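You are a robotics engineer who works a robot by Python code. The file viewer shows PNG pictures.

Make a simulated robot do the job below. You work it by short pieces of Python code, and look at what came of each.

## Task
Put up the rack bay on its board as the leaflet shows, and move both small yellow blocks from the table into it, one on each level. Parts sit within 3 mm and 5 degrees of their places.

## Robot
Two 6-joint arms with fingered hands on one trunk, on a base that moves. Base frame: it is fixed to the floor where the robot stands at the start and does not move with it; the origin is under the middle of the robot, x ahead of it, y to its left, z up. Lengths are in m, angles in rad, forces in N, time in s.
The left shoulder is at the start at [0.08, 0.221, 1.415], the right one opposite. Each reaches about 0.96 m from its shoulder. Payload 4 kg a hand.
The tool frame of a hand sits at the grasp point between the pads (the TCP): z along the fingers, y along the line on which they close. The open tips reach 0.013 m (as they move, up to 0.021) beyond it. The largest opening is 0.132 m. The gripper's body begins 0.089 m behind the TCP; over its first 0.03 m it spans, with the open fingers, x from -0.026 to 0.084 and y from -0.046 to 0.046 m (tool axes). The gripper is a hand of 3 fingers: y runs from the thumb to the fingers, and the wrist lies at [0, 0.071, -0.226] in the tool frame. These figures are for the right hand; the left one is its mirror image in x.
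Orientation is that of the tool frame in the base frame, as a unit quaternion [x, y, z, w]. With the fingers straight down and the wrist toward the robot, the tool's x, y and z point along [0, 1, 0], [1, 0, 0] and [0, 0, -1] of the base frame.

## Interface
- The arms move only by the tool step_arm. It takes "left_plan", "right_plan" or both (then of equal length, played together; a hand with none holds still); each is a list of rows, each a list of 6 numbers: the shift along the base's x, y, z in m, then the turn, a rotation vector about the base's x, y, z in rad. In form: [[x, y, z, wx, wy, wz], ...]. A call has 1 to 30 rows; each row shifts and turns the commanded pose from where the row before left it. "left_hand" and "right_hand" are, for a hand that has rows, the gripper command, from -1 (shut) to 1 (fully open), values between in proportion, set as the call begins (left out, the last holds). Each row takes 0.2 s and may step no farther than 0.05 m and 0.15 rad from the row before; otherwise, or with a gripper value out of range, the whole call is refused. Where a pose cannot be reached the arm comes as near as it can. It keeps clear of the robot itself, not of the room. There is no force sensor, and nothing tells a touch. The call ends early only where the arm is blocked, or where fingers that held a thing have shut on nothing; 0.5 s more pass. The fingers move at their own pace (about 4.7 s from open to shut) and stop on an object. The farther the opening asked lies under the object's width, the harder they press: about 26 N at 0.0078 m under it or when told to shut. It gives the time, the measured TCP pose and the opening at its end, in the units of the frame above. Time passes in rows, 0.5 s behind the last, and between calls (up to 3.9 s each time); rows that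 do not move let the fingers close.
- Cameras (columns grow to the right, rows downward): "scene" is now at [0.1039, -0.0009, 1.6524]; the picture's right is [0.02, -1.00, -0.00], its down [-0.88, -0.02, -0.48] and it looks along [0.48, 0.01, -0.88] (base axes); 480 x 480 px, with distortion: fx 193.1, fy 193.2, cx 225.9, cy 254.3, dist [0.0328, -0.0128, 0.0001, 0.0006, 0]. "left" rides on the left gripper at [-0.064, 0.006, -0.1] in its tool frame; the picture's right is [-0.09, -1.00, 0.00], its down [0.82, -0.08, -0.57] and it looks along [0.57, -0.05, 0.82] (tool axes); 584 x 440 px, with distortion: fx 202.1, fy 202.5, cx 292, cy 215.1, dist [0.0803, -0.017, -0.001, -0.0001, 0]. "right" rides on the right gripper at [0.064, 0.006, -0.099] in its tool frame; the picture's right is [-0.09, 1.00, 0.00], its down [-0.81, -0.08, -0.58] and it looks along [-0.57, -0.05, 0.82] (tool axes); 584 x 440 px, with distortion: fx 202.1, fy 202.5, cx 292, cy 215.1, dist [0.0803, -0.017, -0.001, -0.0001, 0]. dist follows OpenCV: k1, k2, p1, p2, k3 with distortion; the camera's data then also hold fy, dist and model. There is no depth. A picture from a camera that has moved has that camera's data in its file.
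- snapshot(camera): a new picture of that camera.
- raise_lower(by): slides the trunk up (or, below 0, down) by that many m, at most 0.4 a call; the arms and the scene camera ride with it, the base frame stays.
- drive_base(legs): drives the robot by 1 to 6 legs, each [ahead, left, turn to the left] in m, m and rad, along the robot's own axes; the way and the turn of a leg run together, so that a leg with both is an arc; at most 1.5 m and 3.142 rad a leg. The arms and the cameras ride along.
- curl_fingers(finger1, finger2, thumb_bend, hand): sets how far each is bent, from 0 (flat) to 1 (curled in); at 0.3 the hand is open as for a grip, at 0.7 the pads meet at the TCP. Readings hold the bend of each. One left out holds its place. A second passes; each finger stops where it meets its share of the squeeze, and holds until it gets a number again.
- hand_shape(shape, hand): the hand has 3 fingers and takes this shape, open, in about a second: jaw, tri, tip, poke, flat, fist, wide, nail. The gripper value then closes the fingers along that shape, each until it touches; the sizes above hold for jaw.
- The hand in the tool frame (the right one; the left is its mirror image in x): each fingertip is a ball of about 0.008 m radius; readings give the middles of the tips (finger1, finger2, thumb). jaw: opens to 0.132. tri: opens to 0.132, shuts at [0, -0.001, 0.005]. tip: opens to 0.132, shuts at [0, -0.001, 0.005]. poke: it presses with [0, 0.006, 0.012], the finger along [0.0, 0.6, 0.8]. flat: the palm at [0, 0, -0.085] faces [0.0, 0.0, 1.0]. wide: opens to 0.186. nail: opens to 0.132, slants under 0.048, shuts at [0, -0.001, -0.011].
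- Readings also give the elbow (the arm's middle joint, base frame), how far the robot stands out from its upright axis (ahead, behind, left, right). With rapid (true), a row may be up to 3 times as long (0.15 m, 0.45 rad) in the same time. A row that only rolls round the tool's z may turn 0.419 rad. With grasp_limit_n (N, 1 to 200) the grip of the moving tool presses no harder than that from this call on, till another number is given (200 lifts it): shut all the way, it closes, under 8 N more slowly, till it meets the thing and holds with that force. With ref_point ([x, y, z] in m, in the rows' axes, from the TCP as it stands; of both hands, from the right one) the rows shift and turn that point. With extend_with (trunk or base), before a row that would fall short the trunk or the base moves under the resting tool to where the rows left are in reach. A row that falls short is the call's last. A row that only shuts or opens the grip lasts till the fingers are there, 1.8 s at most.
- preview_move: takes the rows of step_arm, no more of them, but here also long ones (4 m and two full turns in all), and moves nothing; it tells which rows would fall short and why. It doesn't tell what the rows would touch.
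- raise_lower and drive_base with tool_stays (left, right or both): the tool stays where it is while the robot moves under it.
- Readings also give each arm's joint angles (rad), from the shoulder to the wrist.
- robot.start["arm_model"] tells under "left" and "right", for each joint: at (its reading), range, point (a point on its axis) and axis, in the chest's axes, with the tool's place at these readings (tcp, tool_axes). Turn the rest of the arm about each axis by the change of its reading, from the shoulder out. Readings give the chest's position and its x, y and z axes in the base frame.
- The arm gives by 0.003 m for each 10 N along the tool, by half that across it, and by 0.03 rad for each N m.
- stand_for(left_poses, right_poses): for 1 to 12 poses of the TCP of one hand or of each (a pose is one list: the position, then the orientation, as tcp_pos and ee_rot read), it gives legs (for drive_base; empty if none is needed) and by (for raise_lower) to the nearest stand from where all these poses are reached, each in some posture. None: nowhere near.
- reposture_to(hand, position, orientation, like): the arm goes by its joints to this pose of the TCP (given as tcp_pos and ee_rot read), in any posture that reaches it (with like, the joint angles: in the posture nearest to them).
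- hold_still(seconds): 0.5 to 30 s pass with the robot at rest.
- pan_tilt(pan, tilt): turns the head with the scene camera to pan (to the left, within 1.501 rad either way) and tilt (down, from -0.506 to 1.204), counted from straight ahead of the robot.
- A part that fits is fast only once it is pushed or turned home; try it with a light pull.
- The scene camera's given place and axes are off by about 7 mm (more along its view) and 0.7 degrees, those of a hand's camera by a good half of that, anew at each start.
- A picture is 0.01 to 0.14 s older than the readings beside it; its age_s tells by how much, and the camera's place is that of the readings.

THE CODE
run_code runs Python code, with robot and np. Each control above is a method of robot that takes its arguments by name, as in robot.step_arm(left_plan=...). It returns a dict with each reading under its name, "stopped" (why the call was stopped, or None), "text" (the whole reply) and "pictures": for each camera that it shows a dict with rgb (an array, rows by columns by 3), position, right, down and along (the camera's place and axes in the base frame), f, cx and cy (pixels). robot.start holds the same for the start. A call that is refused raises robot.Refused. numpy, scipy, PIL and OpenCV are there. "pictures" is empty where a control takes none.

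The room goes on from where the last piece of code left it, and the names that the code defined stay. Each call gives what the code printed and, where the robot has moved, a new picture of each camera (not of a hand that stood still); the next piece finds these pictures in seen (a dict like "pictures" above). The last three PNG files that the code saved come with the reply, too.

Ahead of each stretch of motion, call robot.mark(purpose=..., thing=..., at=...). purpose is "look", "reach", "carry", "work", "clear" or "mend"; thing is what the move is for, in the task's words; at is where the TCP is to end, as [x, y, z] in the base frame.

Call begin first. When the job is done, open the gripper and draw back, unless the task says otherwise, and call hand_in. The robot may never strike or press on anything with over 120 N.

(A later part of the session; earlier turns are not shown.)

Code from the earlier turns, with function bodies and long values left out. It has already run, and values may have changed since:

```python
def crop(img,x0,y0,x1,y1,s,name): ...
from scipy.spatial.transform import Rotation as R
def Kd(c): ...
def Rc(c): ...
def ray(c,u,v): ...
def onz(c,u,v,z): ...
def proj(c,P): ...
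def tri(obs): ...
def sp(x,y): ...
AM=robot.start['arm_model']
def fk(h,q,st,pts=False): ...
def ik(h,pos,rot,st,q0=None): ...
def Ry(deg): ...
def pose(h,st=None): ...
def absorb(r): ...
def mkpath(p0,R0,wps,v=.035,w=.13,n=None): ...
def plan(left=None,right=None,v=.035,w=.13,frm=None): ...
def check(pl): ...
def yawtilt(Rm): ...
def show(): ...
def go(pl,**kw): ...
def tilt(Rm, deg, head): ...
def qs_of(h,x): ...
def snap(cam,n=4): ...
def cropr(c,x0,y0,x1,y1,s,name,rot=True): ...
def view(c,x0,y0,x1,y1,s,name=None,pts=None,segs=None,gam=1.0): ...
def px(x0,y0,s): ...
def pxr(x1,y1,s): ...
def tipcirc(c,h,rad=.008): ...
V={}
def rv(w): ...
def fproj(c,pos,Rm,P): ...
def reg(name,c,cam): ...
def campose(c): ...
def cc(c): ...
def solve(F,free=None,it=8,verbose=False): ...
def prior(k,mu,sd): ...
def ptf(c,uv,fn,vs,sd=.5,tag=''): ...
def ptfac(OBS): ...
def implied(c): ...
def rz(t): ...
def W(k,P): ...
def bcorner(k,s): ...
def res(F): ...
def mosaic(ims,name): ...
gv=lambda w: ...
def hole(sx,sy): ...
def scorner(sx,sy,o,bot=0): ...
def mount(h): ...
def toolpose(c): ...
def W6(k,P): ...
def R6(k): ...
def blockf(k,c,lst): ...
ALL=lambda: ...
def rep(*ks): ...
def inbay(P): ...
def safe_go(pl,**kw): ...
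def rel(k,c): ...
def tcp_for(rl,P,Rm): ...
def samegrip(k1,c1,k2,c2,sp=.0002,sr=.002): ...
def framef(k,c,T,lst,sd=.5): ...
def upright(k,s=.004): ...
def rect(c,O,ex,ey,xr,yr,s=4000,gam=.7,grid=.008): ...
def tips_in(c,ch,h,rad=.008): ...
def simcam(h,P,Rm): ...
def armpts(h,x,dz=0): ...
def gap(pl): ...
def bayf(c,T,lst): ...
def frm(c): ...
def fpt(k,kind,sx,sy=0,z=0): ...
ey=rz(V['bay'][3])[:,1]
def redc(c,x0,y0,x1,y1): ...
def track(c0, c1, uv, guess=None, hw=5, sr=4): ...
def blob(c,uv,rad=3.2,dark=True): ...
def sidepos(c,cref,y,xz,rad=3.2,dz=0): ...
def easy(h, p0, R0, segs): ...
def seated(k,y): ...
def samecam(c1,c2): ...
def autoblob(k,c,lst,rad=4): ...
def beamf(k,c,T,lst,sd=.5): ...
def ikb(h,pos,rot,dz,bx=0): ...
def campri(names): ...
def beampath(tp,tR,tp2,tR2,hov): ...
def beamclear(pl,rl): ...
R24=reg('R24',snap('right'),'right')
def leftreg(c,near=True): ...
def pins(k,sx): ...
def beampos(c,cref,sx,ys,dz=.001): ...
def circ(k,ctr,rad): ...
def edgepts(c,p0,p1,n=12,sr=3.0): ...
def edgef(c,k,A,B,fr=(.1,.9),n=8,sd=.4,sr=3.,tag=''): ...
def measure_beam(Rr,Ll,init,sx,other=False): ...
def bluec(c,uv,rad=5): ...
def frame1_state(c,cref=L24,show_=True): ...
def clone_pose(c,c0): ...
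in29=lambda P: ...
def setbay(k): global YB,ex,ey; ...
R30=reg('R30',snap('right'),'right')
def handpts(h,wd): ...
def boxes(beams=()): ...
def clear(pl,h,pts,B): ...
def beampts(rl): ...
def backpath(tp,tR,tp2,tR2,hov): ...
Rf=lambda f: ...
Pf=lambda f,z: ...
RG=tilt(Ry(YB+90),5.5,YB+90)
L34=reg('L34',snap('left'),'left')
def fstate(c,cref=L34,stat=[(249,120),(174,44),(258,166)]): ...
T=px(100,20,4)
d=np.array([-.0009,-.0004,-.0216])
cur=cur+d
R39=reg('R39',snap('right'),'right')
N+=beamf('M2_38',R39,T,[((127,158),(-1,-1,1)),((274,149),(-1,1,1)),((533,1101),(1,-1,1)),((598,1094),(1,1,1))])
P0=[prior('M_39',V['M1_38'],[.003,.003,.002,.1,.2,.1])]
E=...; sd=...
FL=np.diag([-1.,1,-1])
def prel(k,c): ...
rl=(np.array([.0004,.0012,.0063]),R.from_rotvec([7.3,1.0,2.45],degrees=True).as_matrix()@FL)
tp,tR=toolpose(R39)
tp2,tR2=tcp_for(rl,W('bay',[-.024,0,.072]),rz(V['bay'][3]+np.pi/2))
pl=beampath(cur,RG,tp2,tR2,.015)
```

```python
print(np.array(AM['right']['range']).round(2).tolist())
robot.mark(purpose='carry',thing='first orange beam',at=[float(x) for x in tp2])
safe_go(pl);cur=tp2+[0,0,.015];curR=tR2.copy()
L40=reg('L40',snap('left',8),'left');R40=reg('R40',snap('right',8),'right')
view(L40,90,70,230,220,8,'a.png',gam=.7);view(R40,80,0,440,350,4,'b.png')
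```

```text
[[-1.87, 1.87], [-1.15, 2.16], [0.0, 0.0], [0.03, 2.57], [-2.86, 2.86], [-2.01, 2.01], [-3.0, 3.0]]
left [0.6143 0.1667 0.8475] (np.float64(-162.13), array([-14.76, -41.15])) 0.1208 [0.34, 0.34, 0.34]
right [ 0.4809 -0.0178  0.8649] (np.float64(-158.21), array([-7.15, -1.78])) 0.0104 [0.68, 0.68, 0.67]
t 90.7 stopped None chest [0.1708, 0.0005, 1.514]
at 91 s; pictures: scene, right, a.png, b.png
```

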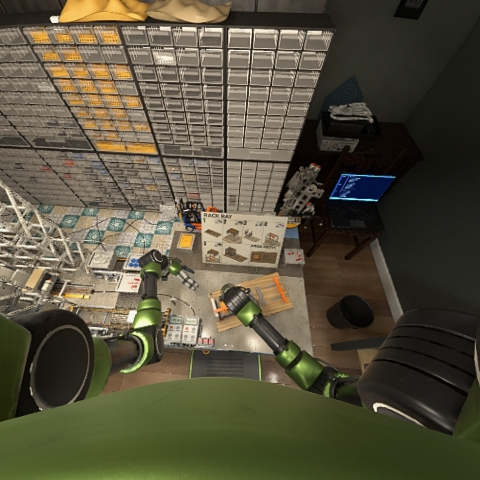

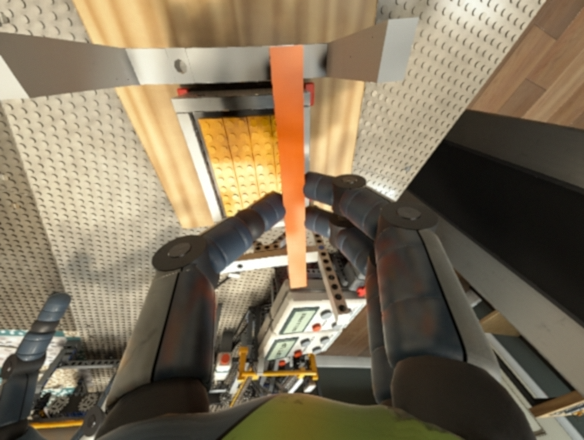

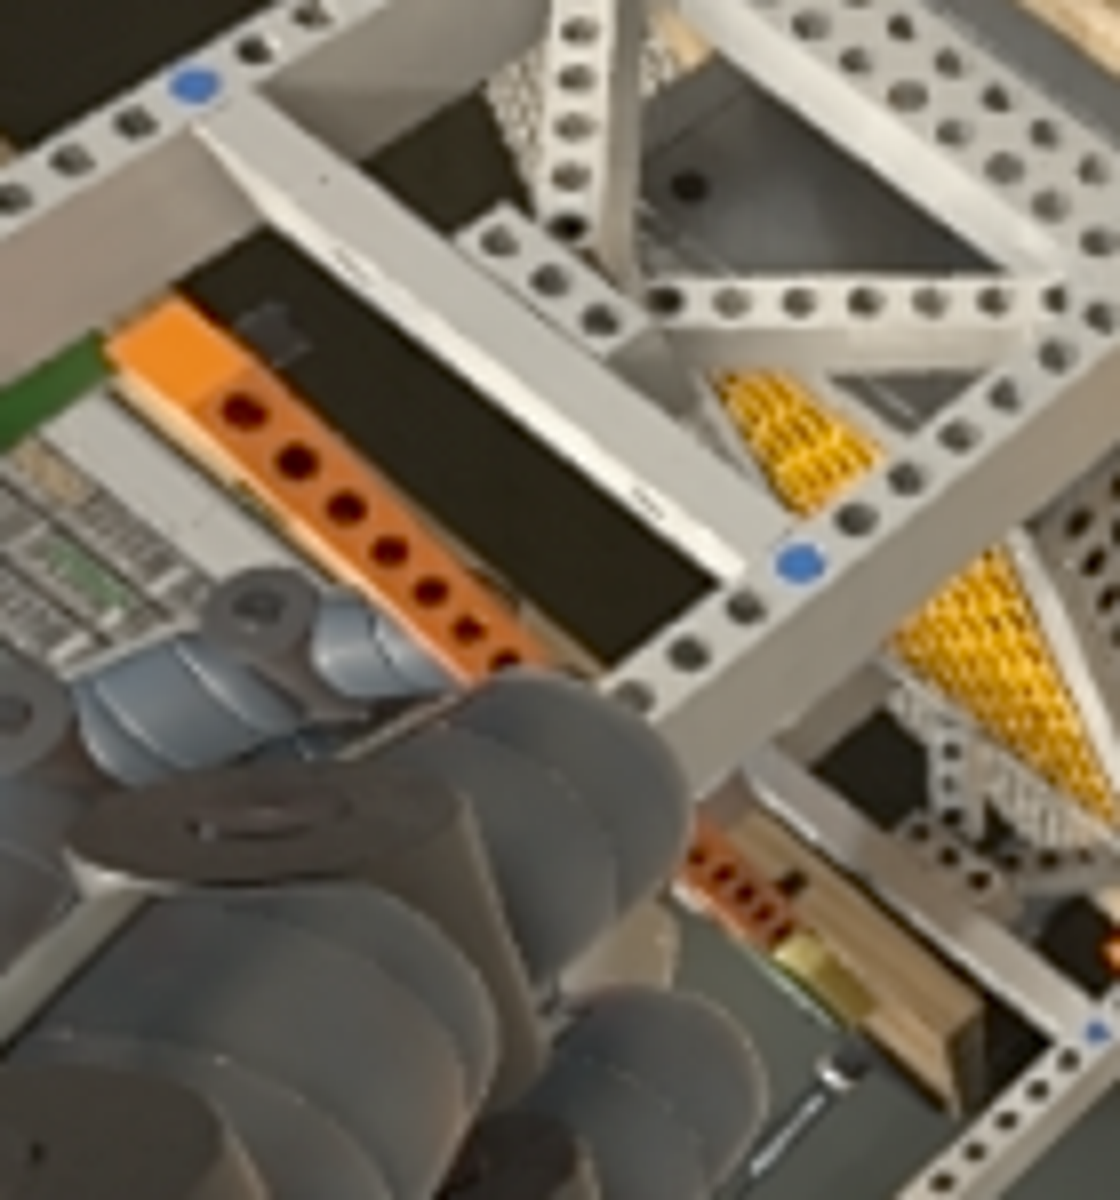

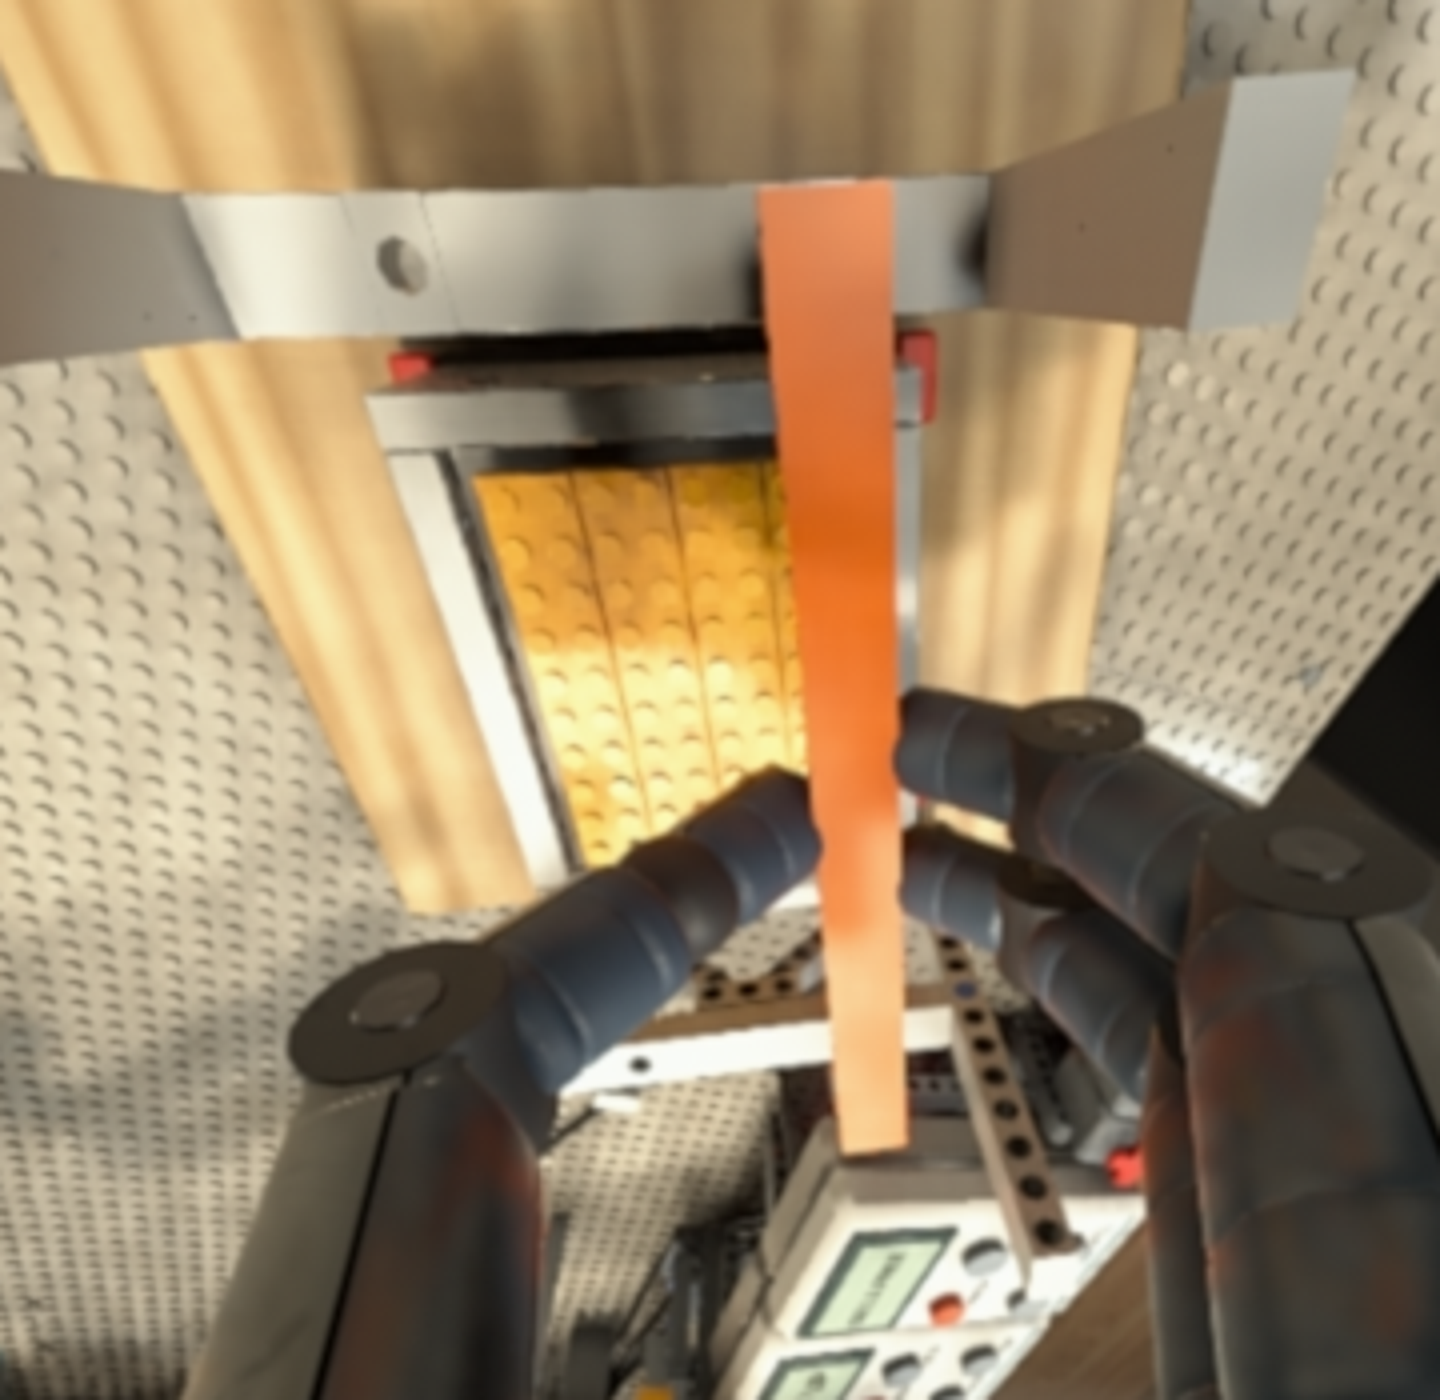

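```python
TR=px(80,0,4);TL=px(90,70,8)
def mk(T,l): return [(np.array(T(*uv)),s) for uv,s in l]
I_=lambda *x:x
PK={}
PK['R','F2']=mk(TR,[((181,196),('junc',1,-1)),((243,339),('junc',1,1)),((402,264),('hole',1)),((990,174),('junc',-1,-1)),((986,310),('junc',-1,1)),((1231,78),('topin',-1,-1)),((1188,331),('topin',-1,1)),((1357,68),('top',-1,-1)),((1296,321),('top',-1,1))])
PK['R','F1']=[(blob(R40,u,3.2),s) for u,s in mk(TR,[((640,1064),('hole',1))]+[(uv,('side',-.048,-1,z)) for uv,z in[((974,1016),.076),((983,1044),.084),((993,1075),.092),((1018,1146),.108)]])]+[(blob(R40,u,4.2),s) for u,s in mk(TR,[((1032,1187),('side',-.048,-1,.116)),((1048,1230),('side',-.048,-1,.124))])]+mk(TR,[((951,1006),('junc',-1,-1)),((749,988),('side',0,-1,.06))])
PK['R','M']=mk(TR,[((759,186),(-.072,-.006,.01)),((892,181),(-.072,.006,.01)),((843,1154),(.072,-.006,.01)),((907,1146),(.072,.006,.01))])
PK['L','F1']=[(bluec(L40,u,4.5),s) for u,s in mk(TL,[((195,86),('blue',-1,1)),((800,563),('blue',1,1))])]+[(blob(L40,u,3.4),s) for u,s in mk(TL,[((689,652),('side',.048,1,.084)),((854,519),('side',.048,1,.06)),((134,122),('side',-.048,1,.076)),((549,281),('side',0,1,.06))])]
clone_pose(L40,L34)
PK['L','F1']+=[(blob(L40,fproj(L40,*campose(L40),fpt('F1f',*s)())[0]+[-.4,-1.2],3.5),s) for s in[('side',-.048,1,.012),('side',.048,1,.012)]]
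PK['L','F2']=[(bluec(L40,TL(1096,1030),3),('blue',1,1))]+[(blob(L40,fproj(L40,*campose(L40),fpt('F2f',*s)())[0]+[-.4,-1.2],2.2),s) for s in[('side',.048,1,z) for z in(.012,.084,.092,.1,.124)]]
PK['L','M']=[(blob(L40,TL(*uv),r),(x,-.006,.005)) for uv,x,r in[((243,411),.068,3.8),((296,461),.06,3.6),((344,507),.052,3.4),((388,550),.044,3.2),((429,591),.036,3)]]+mk(TL,[((783,928),(-.068,-.006,.005)),((765,914),(-.06,-.006,.005)),((744,896),(-.052,-.006,.005)),((723,877),(-.044,-.006,.005)),((174,293),(.072,.006,0)),((104,347),(.072,.006,.01)),((184,411),(.072,-.006,.01)),((254,358),(.072,-.006,0))])
def fitpk(PK,Rr,Ll,init,sx,verbose=True,extra=()):
    global sd
    nm=Rr['name'][1:];kb,k1,k2='M_'+nm,'F1_'+nm,'F2_'+nm;C={'R':Rr,'L':Ll};K={'M':kb,'F1':k1,'F2':k2}
    V[kb]=init.copy();nom=lambda y:np.r_[W('bay',[0,y,0]),V['bay'][3],0,0];V[k1]=nom(.068);V[k2]=nom(-.068)
    N=[]
    for (c,o),l in PK.items():
        if o=='M': N+=[ptf(C[c],u,(lambda s=s:W6(kb,s)),[kb],sd=.4,tag='M'+str(s)) for u,s in l]
        else: N+=framef(K[o],C[c],I_,l,sd=.4)
    base=[prior(k,V[k],[.0002,.0002,.0001,.003,.002,.002]) for k in(k1,k2)]+campri([Rr['name'],Ll['name']])+[e(kb,Rr,Ll) for e in extra]
    sd=solve(N+base,{kb,k1,k2,'n_'+Rr['name'],'n_'+Ll['name']},it=10)
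    if verbose: print('; '.join('%s %s'%(f['tag'],(f['f']()*.4).round(1)) for f in N if np.abs(f['f']()*.4).max()>.45),'rms',np.sqrt(np.mean([f['f']()**2 for f in N]))*.4)
    P=inbay(W6(kb,[[-.068,0,-.0065],[.068,0,-.0065]]));Hh=inbay([W6(k2,[sx*.024,0,.072]),W6(k1,[sx*.024,0,.072])])
    print('pin tips - holes (mm) right, left',((P-Hh)*1000).round(2).tolist(),'roll',round(np.degrees(np.r_[V[kb][4:],0]@ey),2),'+-',np.degrees(sd[kb][5]).round(1),'holes',(Hh*1000).round(2).tolist())
    prel(kb,Rr);return P-Hh
init=np.r_[W('bay',[-.024,0,.087]),V['bay'][3]+np.pi/2,0,0]
E40=fitpk(PK,R40,L40,init,-1)
def pinpts(kb,r=.0024):
    a=np.linspace(0,2*np.pi,16,endpoint=False)
    return W6(kb,[[x+r*np.cos(t),r*np.sin(t),z] for x in(-.068,.068) for z in(0,-.0065) for t in a])
def holepts(nm,sx,r=.0024):
    a=np.linspace(0,2*np.pi,12,endpoint=False)
    return np.vstack([W6(k+nm,[[sx*.024+r*np.cos(t),r*np.sin(t),.072] for t in a]) for k in('F1_','F2_')])
pp=fproj(L40,*campose(L40),np.vstack([pinpts('M_40'),holepts('40',-1)]))
mosaic([view(L40,98,90,148,140,16,segs=pp,gam=.55),view(L40,170,160,210,200,20,segs=pp,gam=.7)],'a.png')
```

```text
R40 F2_40('hole', 1) [0.7 0.9]; R40 F2_40('junc', -1, -1) [ 0.9 -0.2]; R40 F2_40('topin', -1, -1) [0.5 0.2]; R40 F1_40('side', 0, -1, 0.06) [-0.1  0.6]; R40 M(-0.072, 0.006, 0.01) [-0.6 -0.3]; R40 M(0.072, 0.006, 0.01) [-0.8 -0. ]; L40 M(-0.068, -0.006, 0.005) [-0.1  0.5]; L40 M(0.072, 0.006, 0) [0.5 0.6]; L40 M(0.072, -0.006, 0.01) [-0.8 -0.1] rms 0.2801437722260661
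pin tips - holes (mm) right, left [[1.72, -0.43, 7.3], [1.11, -0.52, 9.69]] roll 0.78 +- 1.0 holes [[-24.04, -68.12, 72.01], [-23.91, 67.95, 72.0]]
M_40 in tool [0.     0.0008 0.0076] [ 6.64 -0.18  2.3 ] tool [ 0.4805 -0.0174  0.8643] (np.float64(-158.11), array([-7.2 , -1.82]))
at 91 s; pictures: a.png
```

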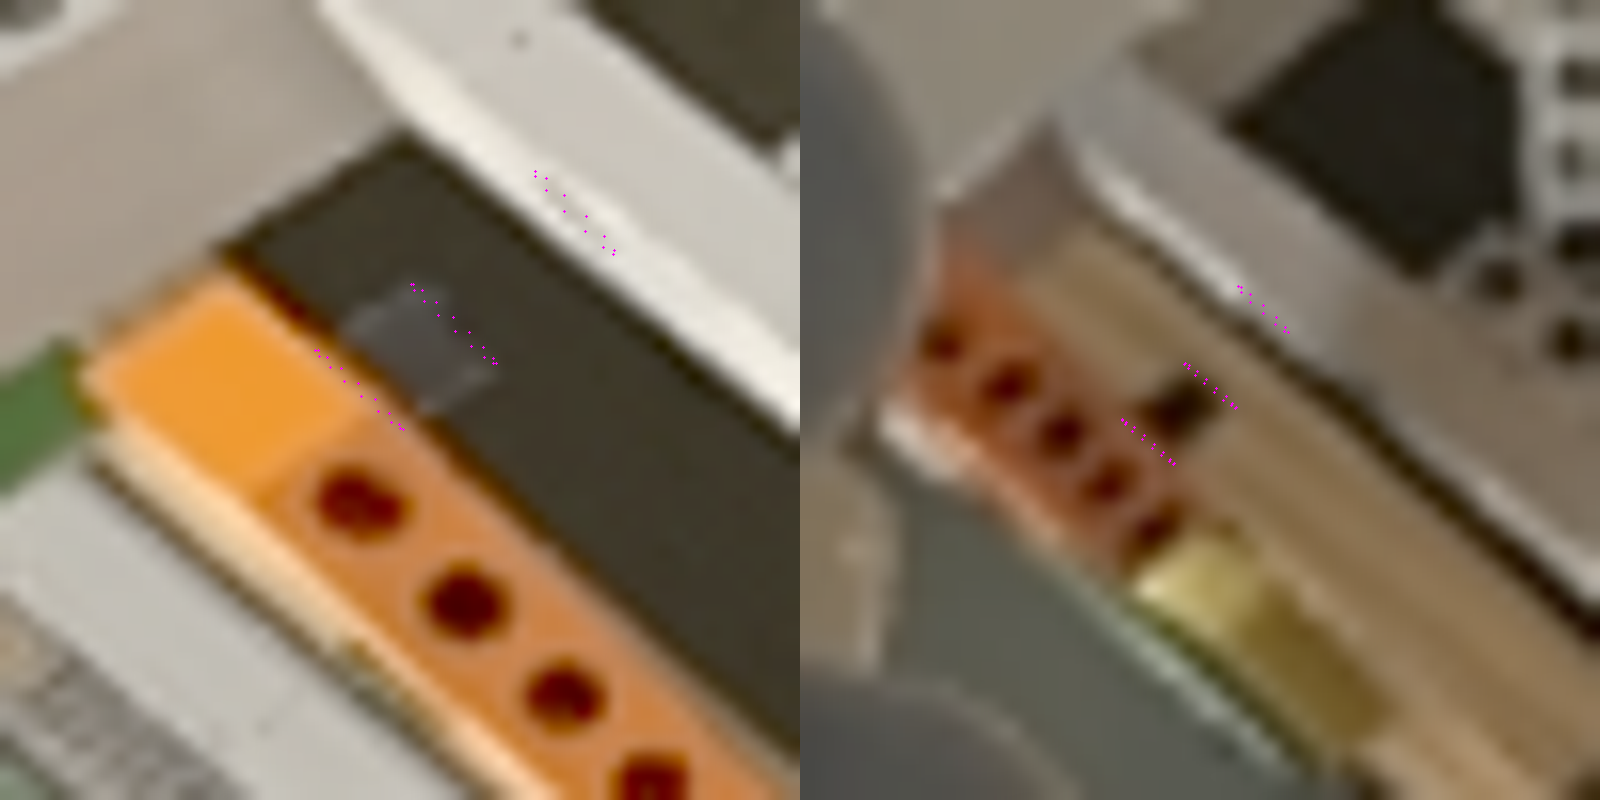

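```python
def seg(k,A,B,n=25): return W6(k,np.linspace(A,B,n))
def over(Rr,nm):
    k2='F2_'+nm;kb='M_'+nm;k1='F1_'+nm
    P=[seg(k,[-.044,y,.072],[.044,y,.072],60) for y in(-.006,.006) for k in(k1,k2)]+[seg(k,[x,-.006,.072],[x,.006,.072],10) for x in(-.044,.044) for k in(k1,k2)]+[seg(kb,[-.072,y,.01],[.072,y,.01],90) for y in(-.006,.006)]+[seg(kb,[x,-.006,.01],[x,.006,.01],10) for x in(-.072,.072)]+[holepts(nm,1),holepts(nm,-1)]
    return fproj(Rr,*campose(Rr),np.vstack(P))
pp=over(R40,'40')
view(R40,115,35,340,100,7,'a.png',segs=pp);view(R40,220,235,355,320,10,'b.png',segs=pp);view(R40,160,42,205,92,20,'c.png',segs=pp)
```

```text
at 91 s; pictures: a.png, b.png, c.png
```

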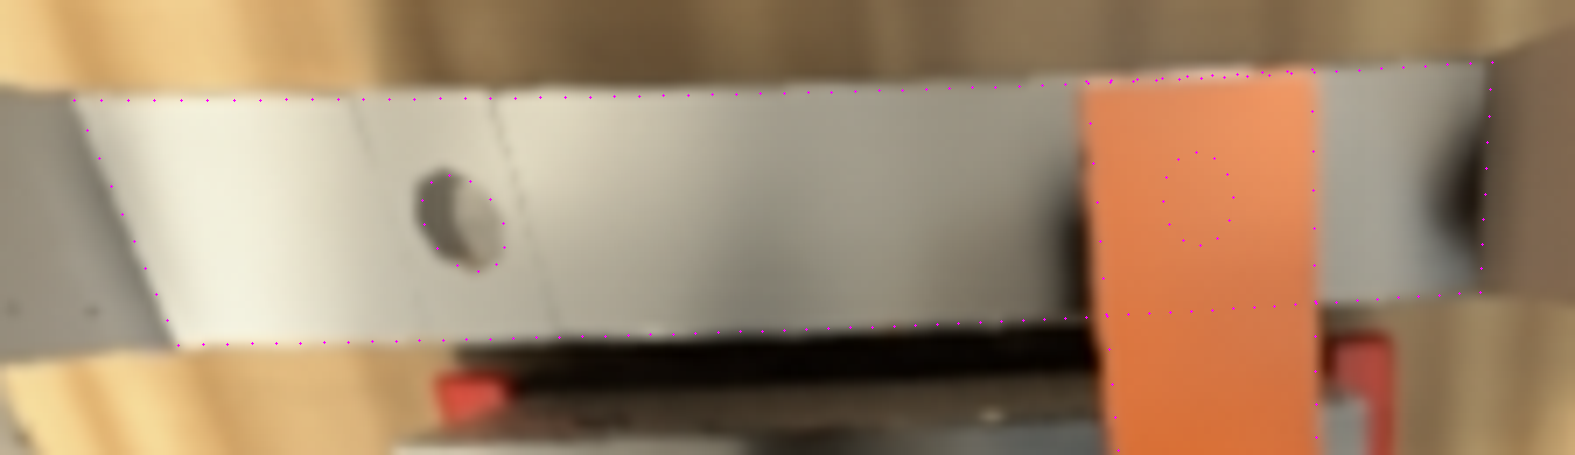

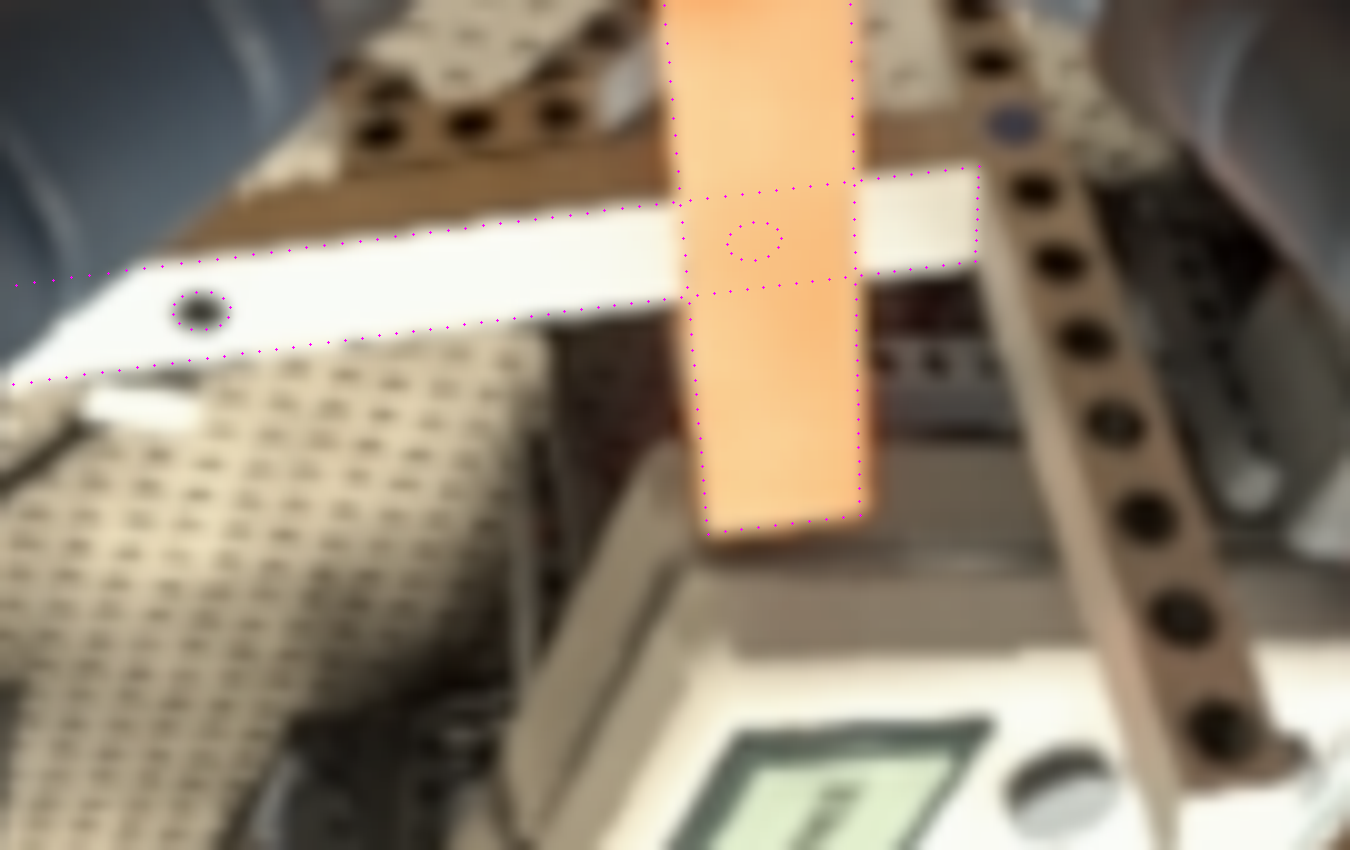

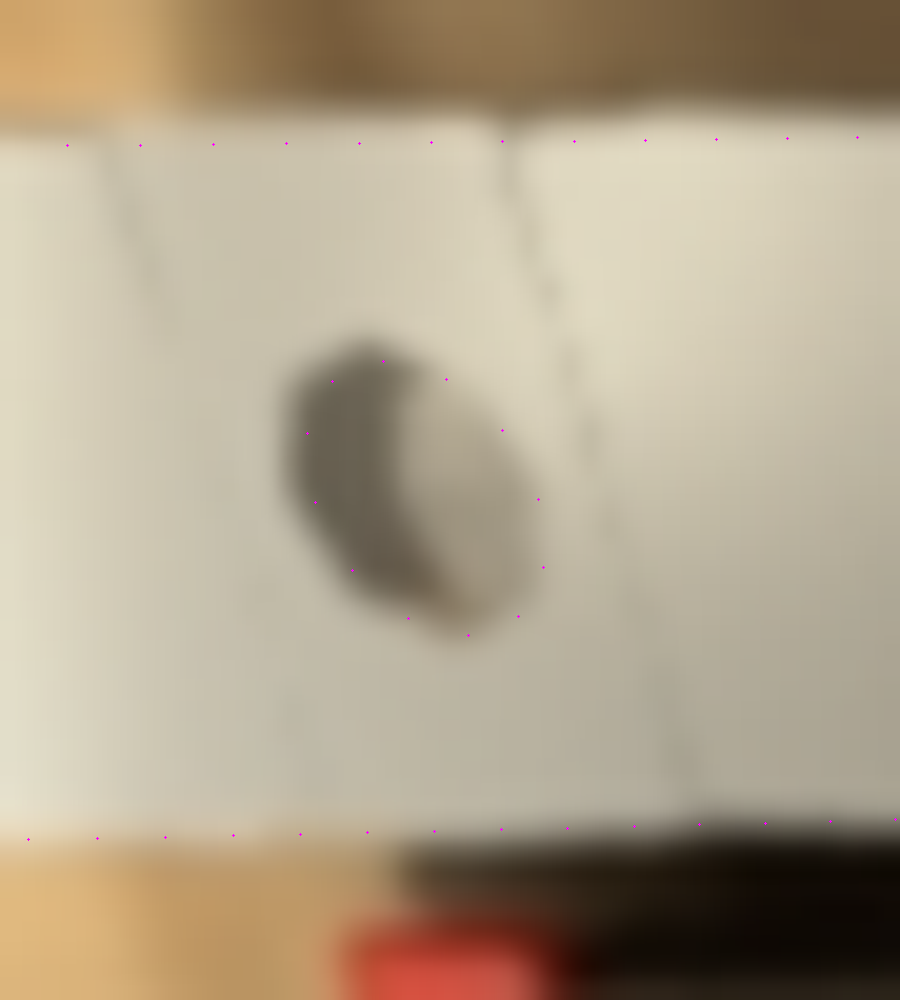

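```python
def corr(E,kb,Rr,h,roll=0.):
    # E: pin tips - holes (bay axes), h: wanted tip height
    Rb=rz(V['bay'][3]);w=Rb@np.array([-(E[1,2]-E[0,2])/.136,roll,(E[1,0]-E[0,0])/.136])
    c=W6(kb,[0,0,-.0065]);tp=toolpose(Rr)[0];d=Rb@(np.array([0,0,h])-E.mean(0))
    return c+d+rv(w)@(tp-c)-tp,w
d,w=corr(E40,'M_40',R40,.0015);print(d,w)
pl=easy('right',cur,curR,[(cur+d,rv(w)@curR,3)]);safe_go(pl);cur=cur+d;curR=rv(w)@curR
L41=reg('L41',snap('left',8),'left');R41=reg('R41',snap('right',8),'right')
view(L41,90,70,230,220,8,'a.png',gam=.7);view(R41,80,0,440,350,4,'b.png')
```

```text
[-0.0016  0.0002 -0.007 ] [-0.0166 -0.0058 -0.0044]
left [0.6143 0.1667 0.8475] (np.float64(-162.13), array([-14.76, -41.15])) 0.1208 [0.34, 0.34, 0.34]
right [ 0.4788 -0.0163  0.8571] (np.float64(-158.27), array([-6.65, -2.68])) 0.0104 [0.68, 0.68, 0.67]
t 91.9 stopped None chest [0.1708, 0.0005, 1.514]
at 92 s; pictures: scene, right, a.png, b.png
```

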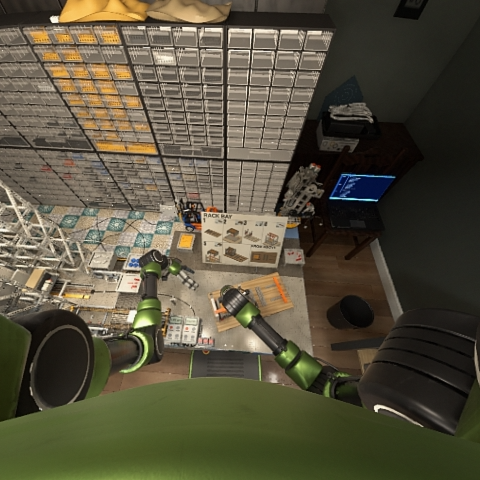

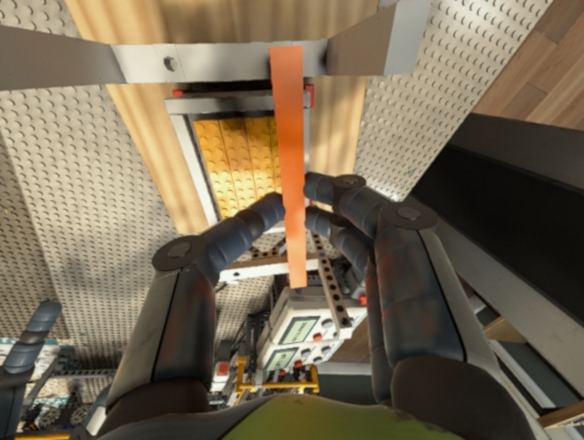

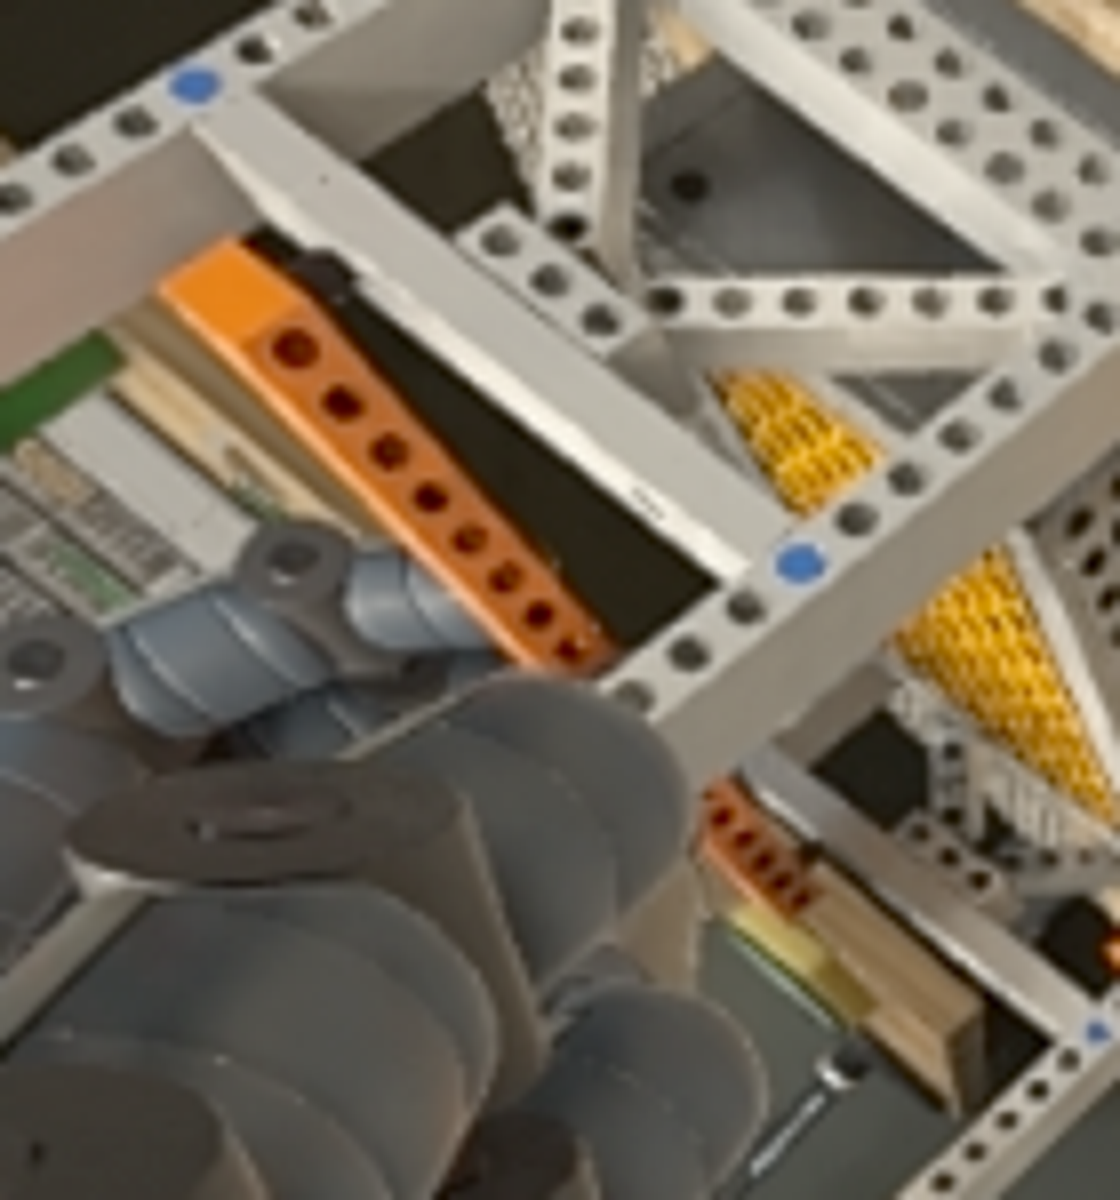

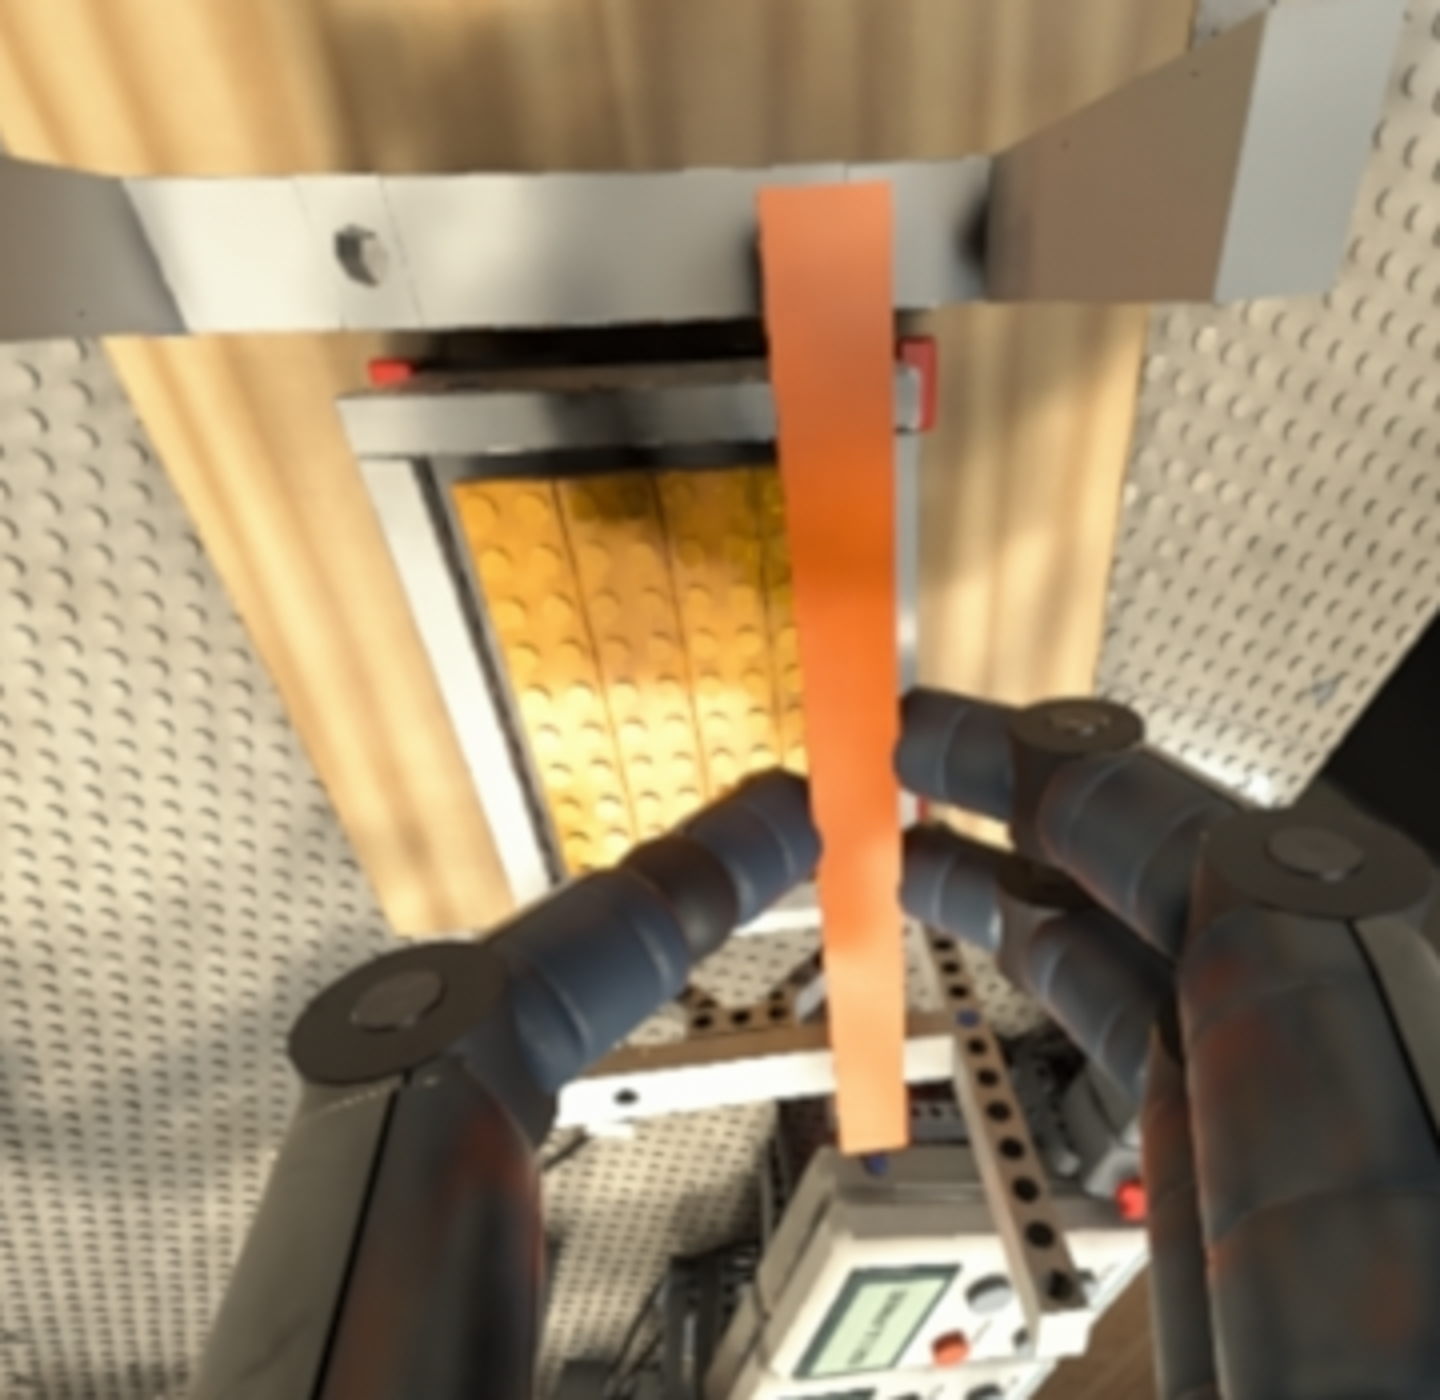

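```python
PK40=dict(PK)
PK['R','F2']=mk(TR,[((119,178),('junc',1,-1)),((190,334),('junc',1,1)),((362,255),('hole',1)),((991,153),('junc',-1,-1)),((987,301),('junc',-1,1)),((1266,8),('topin',-1,-1)),((1216,302),('topin',-1,1)),((1336,290),('top',-1,1))])
PK['R','F1']=[(blob(R41,u,3.2),s) for u,s in mk(TR,[((626,1096),('hole',1))]+[(uv,('side',-.048,-1,z)) for uv,z in[((976,1046),.076),((987,1077),.084),((998,1111),.092),((1010,1149),.1)]])]+[(blob(R41,u,4.2),s) for u,s in mk(TR,[((1024,1189),('side',-.048,-1,.108)),((1039,1234),('side',-.048,-1,.116))])]+mk(TR,[((953,1035),('junc',-1,-1)),((741,1016),('side',0,-1,.06))])
PK['R','M']=mk(TR,[((759,187),(-.072,-.006,.01)),((891,182),(-.072,.006,.01)),((843,1154),(.072,-.006,.01)),((906,1146),(.072,.006,.01))])
PK['L','M']=[(blob(L41,TL(*uv),r),(x,-.006,.005)) for uv,x,r in[((294,348),.068,3.8),((343,402),.06,3.6),((388,451),.052,3.4),((430,497),.044,3.2),((470,539),.036,3),((539,615),.02,2.8)]]+mk(TL,[((798,896),(-.068,-.006,.005)),((783,880),(-.06,-.006,.005)),((764,860),(-.052,-.006,.005)),((744,839),(-.044,-.006,.005)),((722,817),(-.036,-.006,.005)),((229,236),(.072,.006,0)),((158,287),(.072,.006,.01)),((238,348),(.072,-.006,.01)),((308,296),(.072,-.006,0))])
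E41=fitpk(PK,R41,L41,V['M_40'],-1)
pp=fproj(L41,*campose(L41),np.vstack([pinpts('M_41'),holepts('41',-1)]))
mosaic([view(L41,103,85,153,135,16,segs=pp,gam=.55),view(L41,170,155,210,195,20,segs=pp,gam=.7)],'c.png')
pp=over(R41,'41')
view(R41,105,30,335,95,7,'a.png',segs=pp);view(R41,220,240,355,330,10,'b.png',segs=pp)
try:
    sv={k:V[k].copy() for k in V}
    measure_beam(R41,L41,V['M_41'].copy(),-1)
finally: V.update(sv)
```

```text
R41 F2_41('junc', -1, -1) [0.6 0.4]; R41 F2_41('topin', -1, -1) [ 0.7 -0.2]; R41 F2_41('topin', -1, 1) [-0.7  0. ]; R41 F1_41('side', 0, -1, 0.06) [0.1 0.5]; R41 M(0.072, 0.006, 0.01) [-0.7  0. ]; L41 M(-0.068, -0.006, 0.005) [0.2 0.5]; L41 M(0.072, -0.006, 0.01) [-0.8 -0.2] rms 0.23397437947792682
pin tips - holes (mm) right, left [[-0.19, 0.64, 0.53], [-0.56, 0.4, 0.63]] roll 0.91 +- 1.0 holes [[-24.1, -68.1, 71.96], [-23.87, 68.14, 72.05]]
M_41 in tool [-0.0001  0.0008  0.0076] [ 6.37 -0.15  2.33] tool [ 0.4784 -0.0168  0.8564] (np.float64(-158.34), array([-6.78, -2.59]))
M_41 side 0.5; M_41 side 0.6; M_41 side 0.6; M_41 side 0.5; M_41 end 0.1; M_41 end 0.2; F2_41 bar 0.6; F2_41 bar 0.6; F2_41 bar 0.4; F2_41 bar 0.4; F2_41 junc 1.2; F2_41 junc 0.2; F2_41 top 0.1; F2_41 top 2.1; F2_41 top 0.1; F1_41('side', 0, -1, 0.06) 0.0; F1_41('side', -0.048, -1, 0.116) 0.2; F1_41('side', -0.048, -1, 0.076) 0.0; F1_41('hole', 1) 0.1; F1_41('blue', 1, 1) 0.1; F1_41('side', -0.048, 1, 0.012) 0.2; F1_41('side', 0.048, 1, 0.012) 0.1; F2_41('blue', 1, 1) 0.1; F2_41('side', 0.048, 1, 0.124) 0.2; F2_41('side', 0.048, 1, 0.012) 0.2; bhole0.068 0.0; bhole0.06 0.2; bhole0.028 0.0; bhole-0.068 0.5; M_41 endv 0.0; M_41 topedge 0.3; M_41 botedge 0.3
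pin tips - holes (mm) right, left [[0.09, 0.49, 1.75], [-0.56, 0.48, 1.17]] roll 0.37 +- 1.1 holes [[-24.22, -68.0, 71.74], [-23.84, 68.01, 72.05]] tool [ 0.4783 -0.0168  0.8564]
at 92 s; pictures: c.png, a.png, b.png
```

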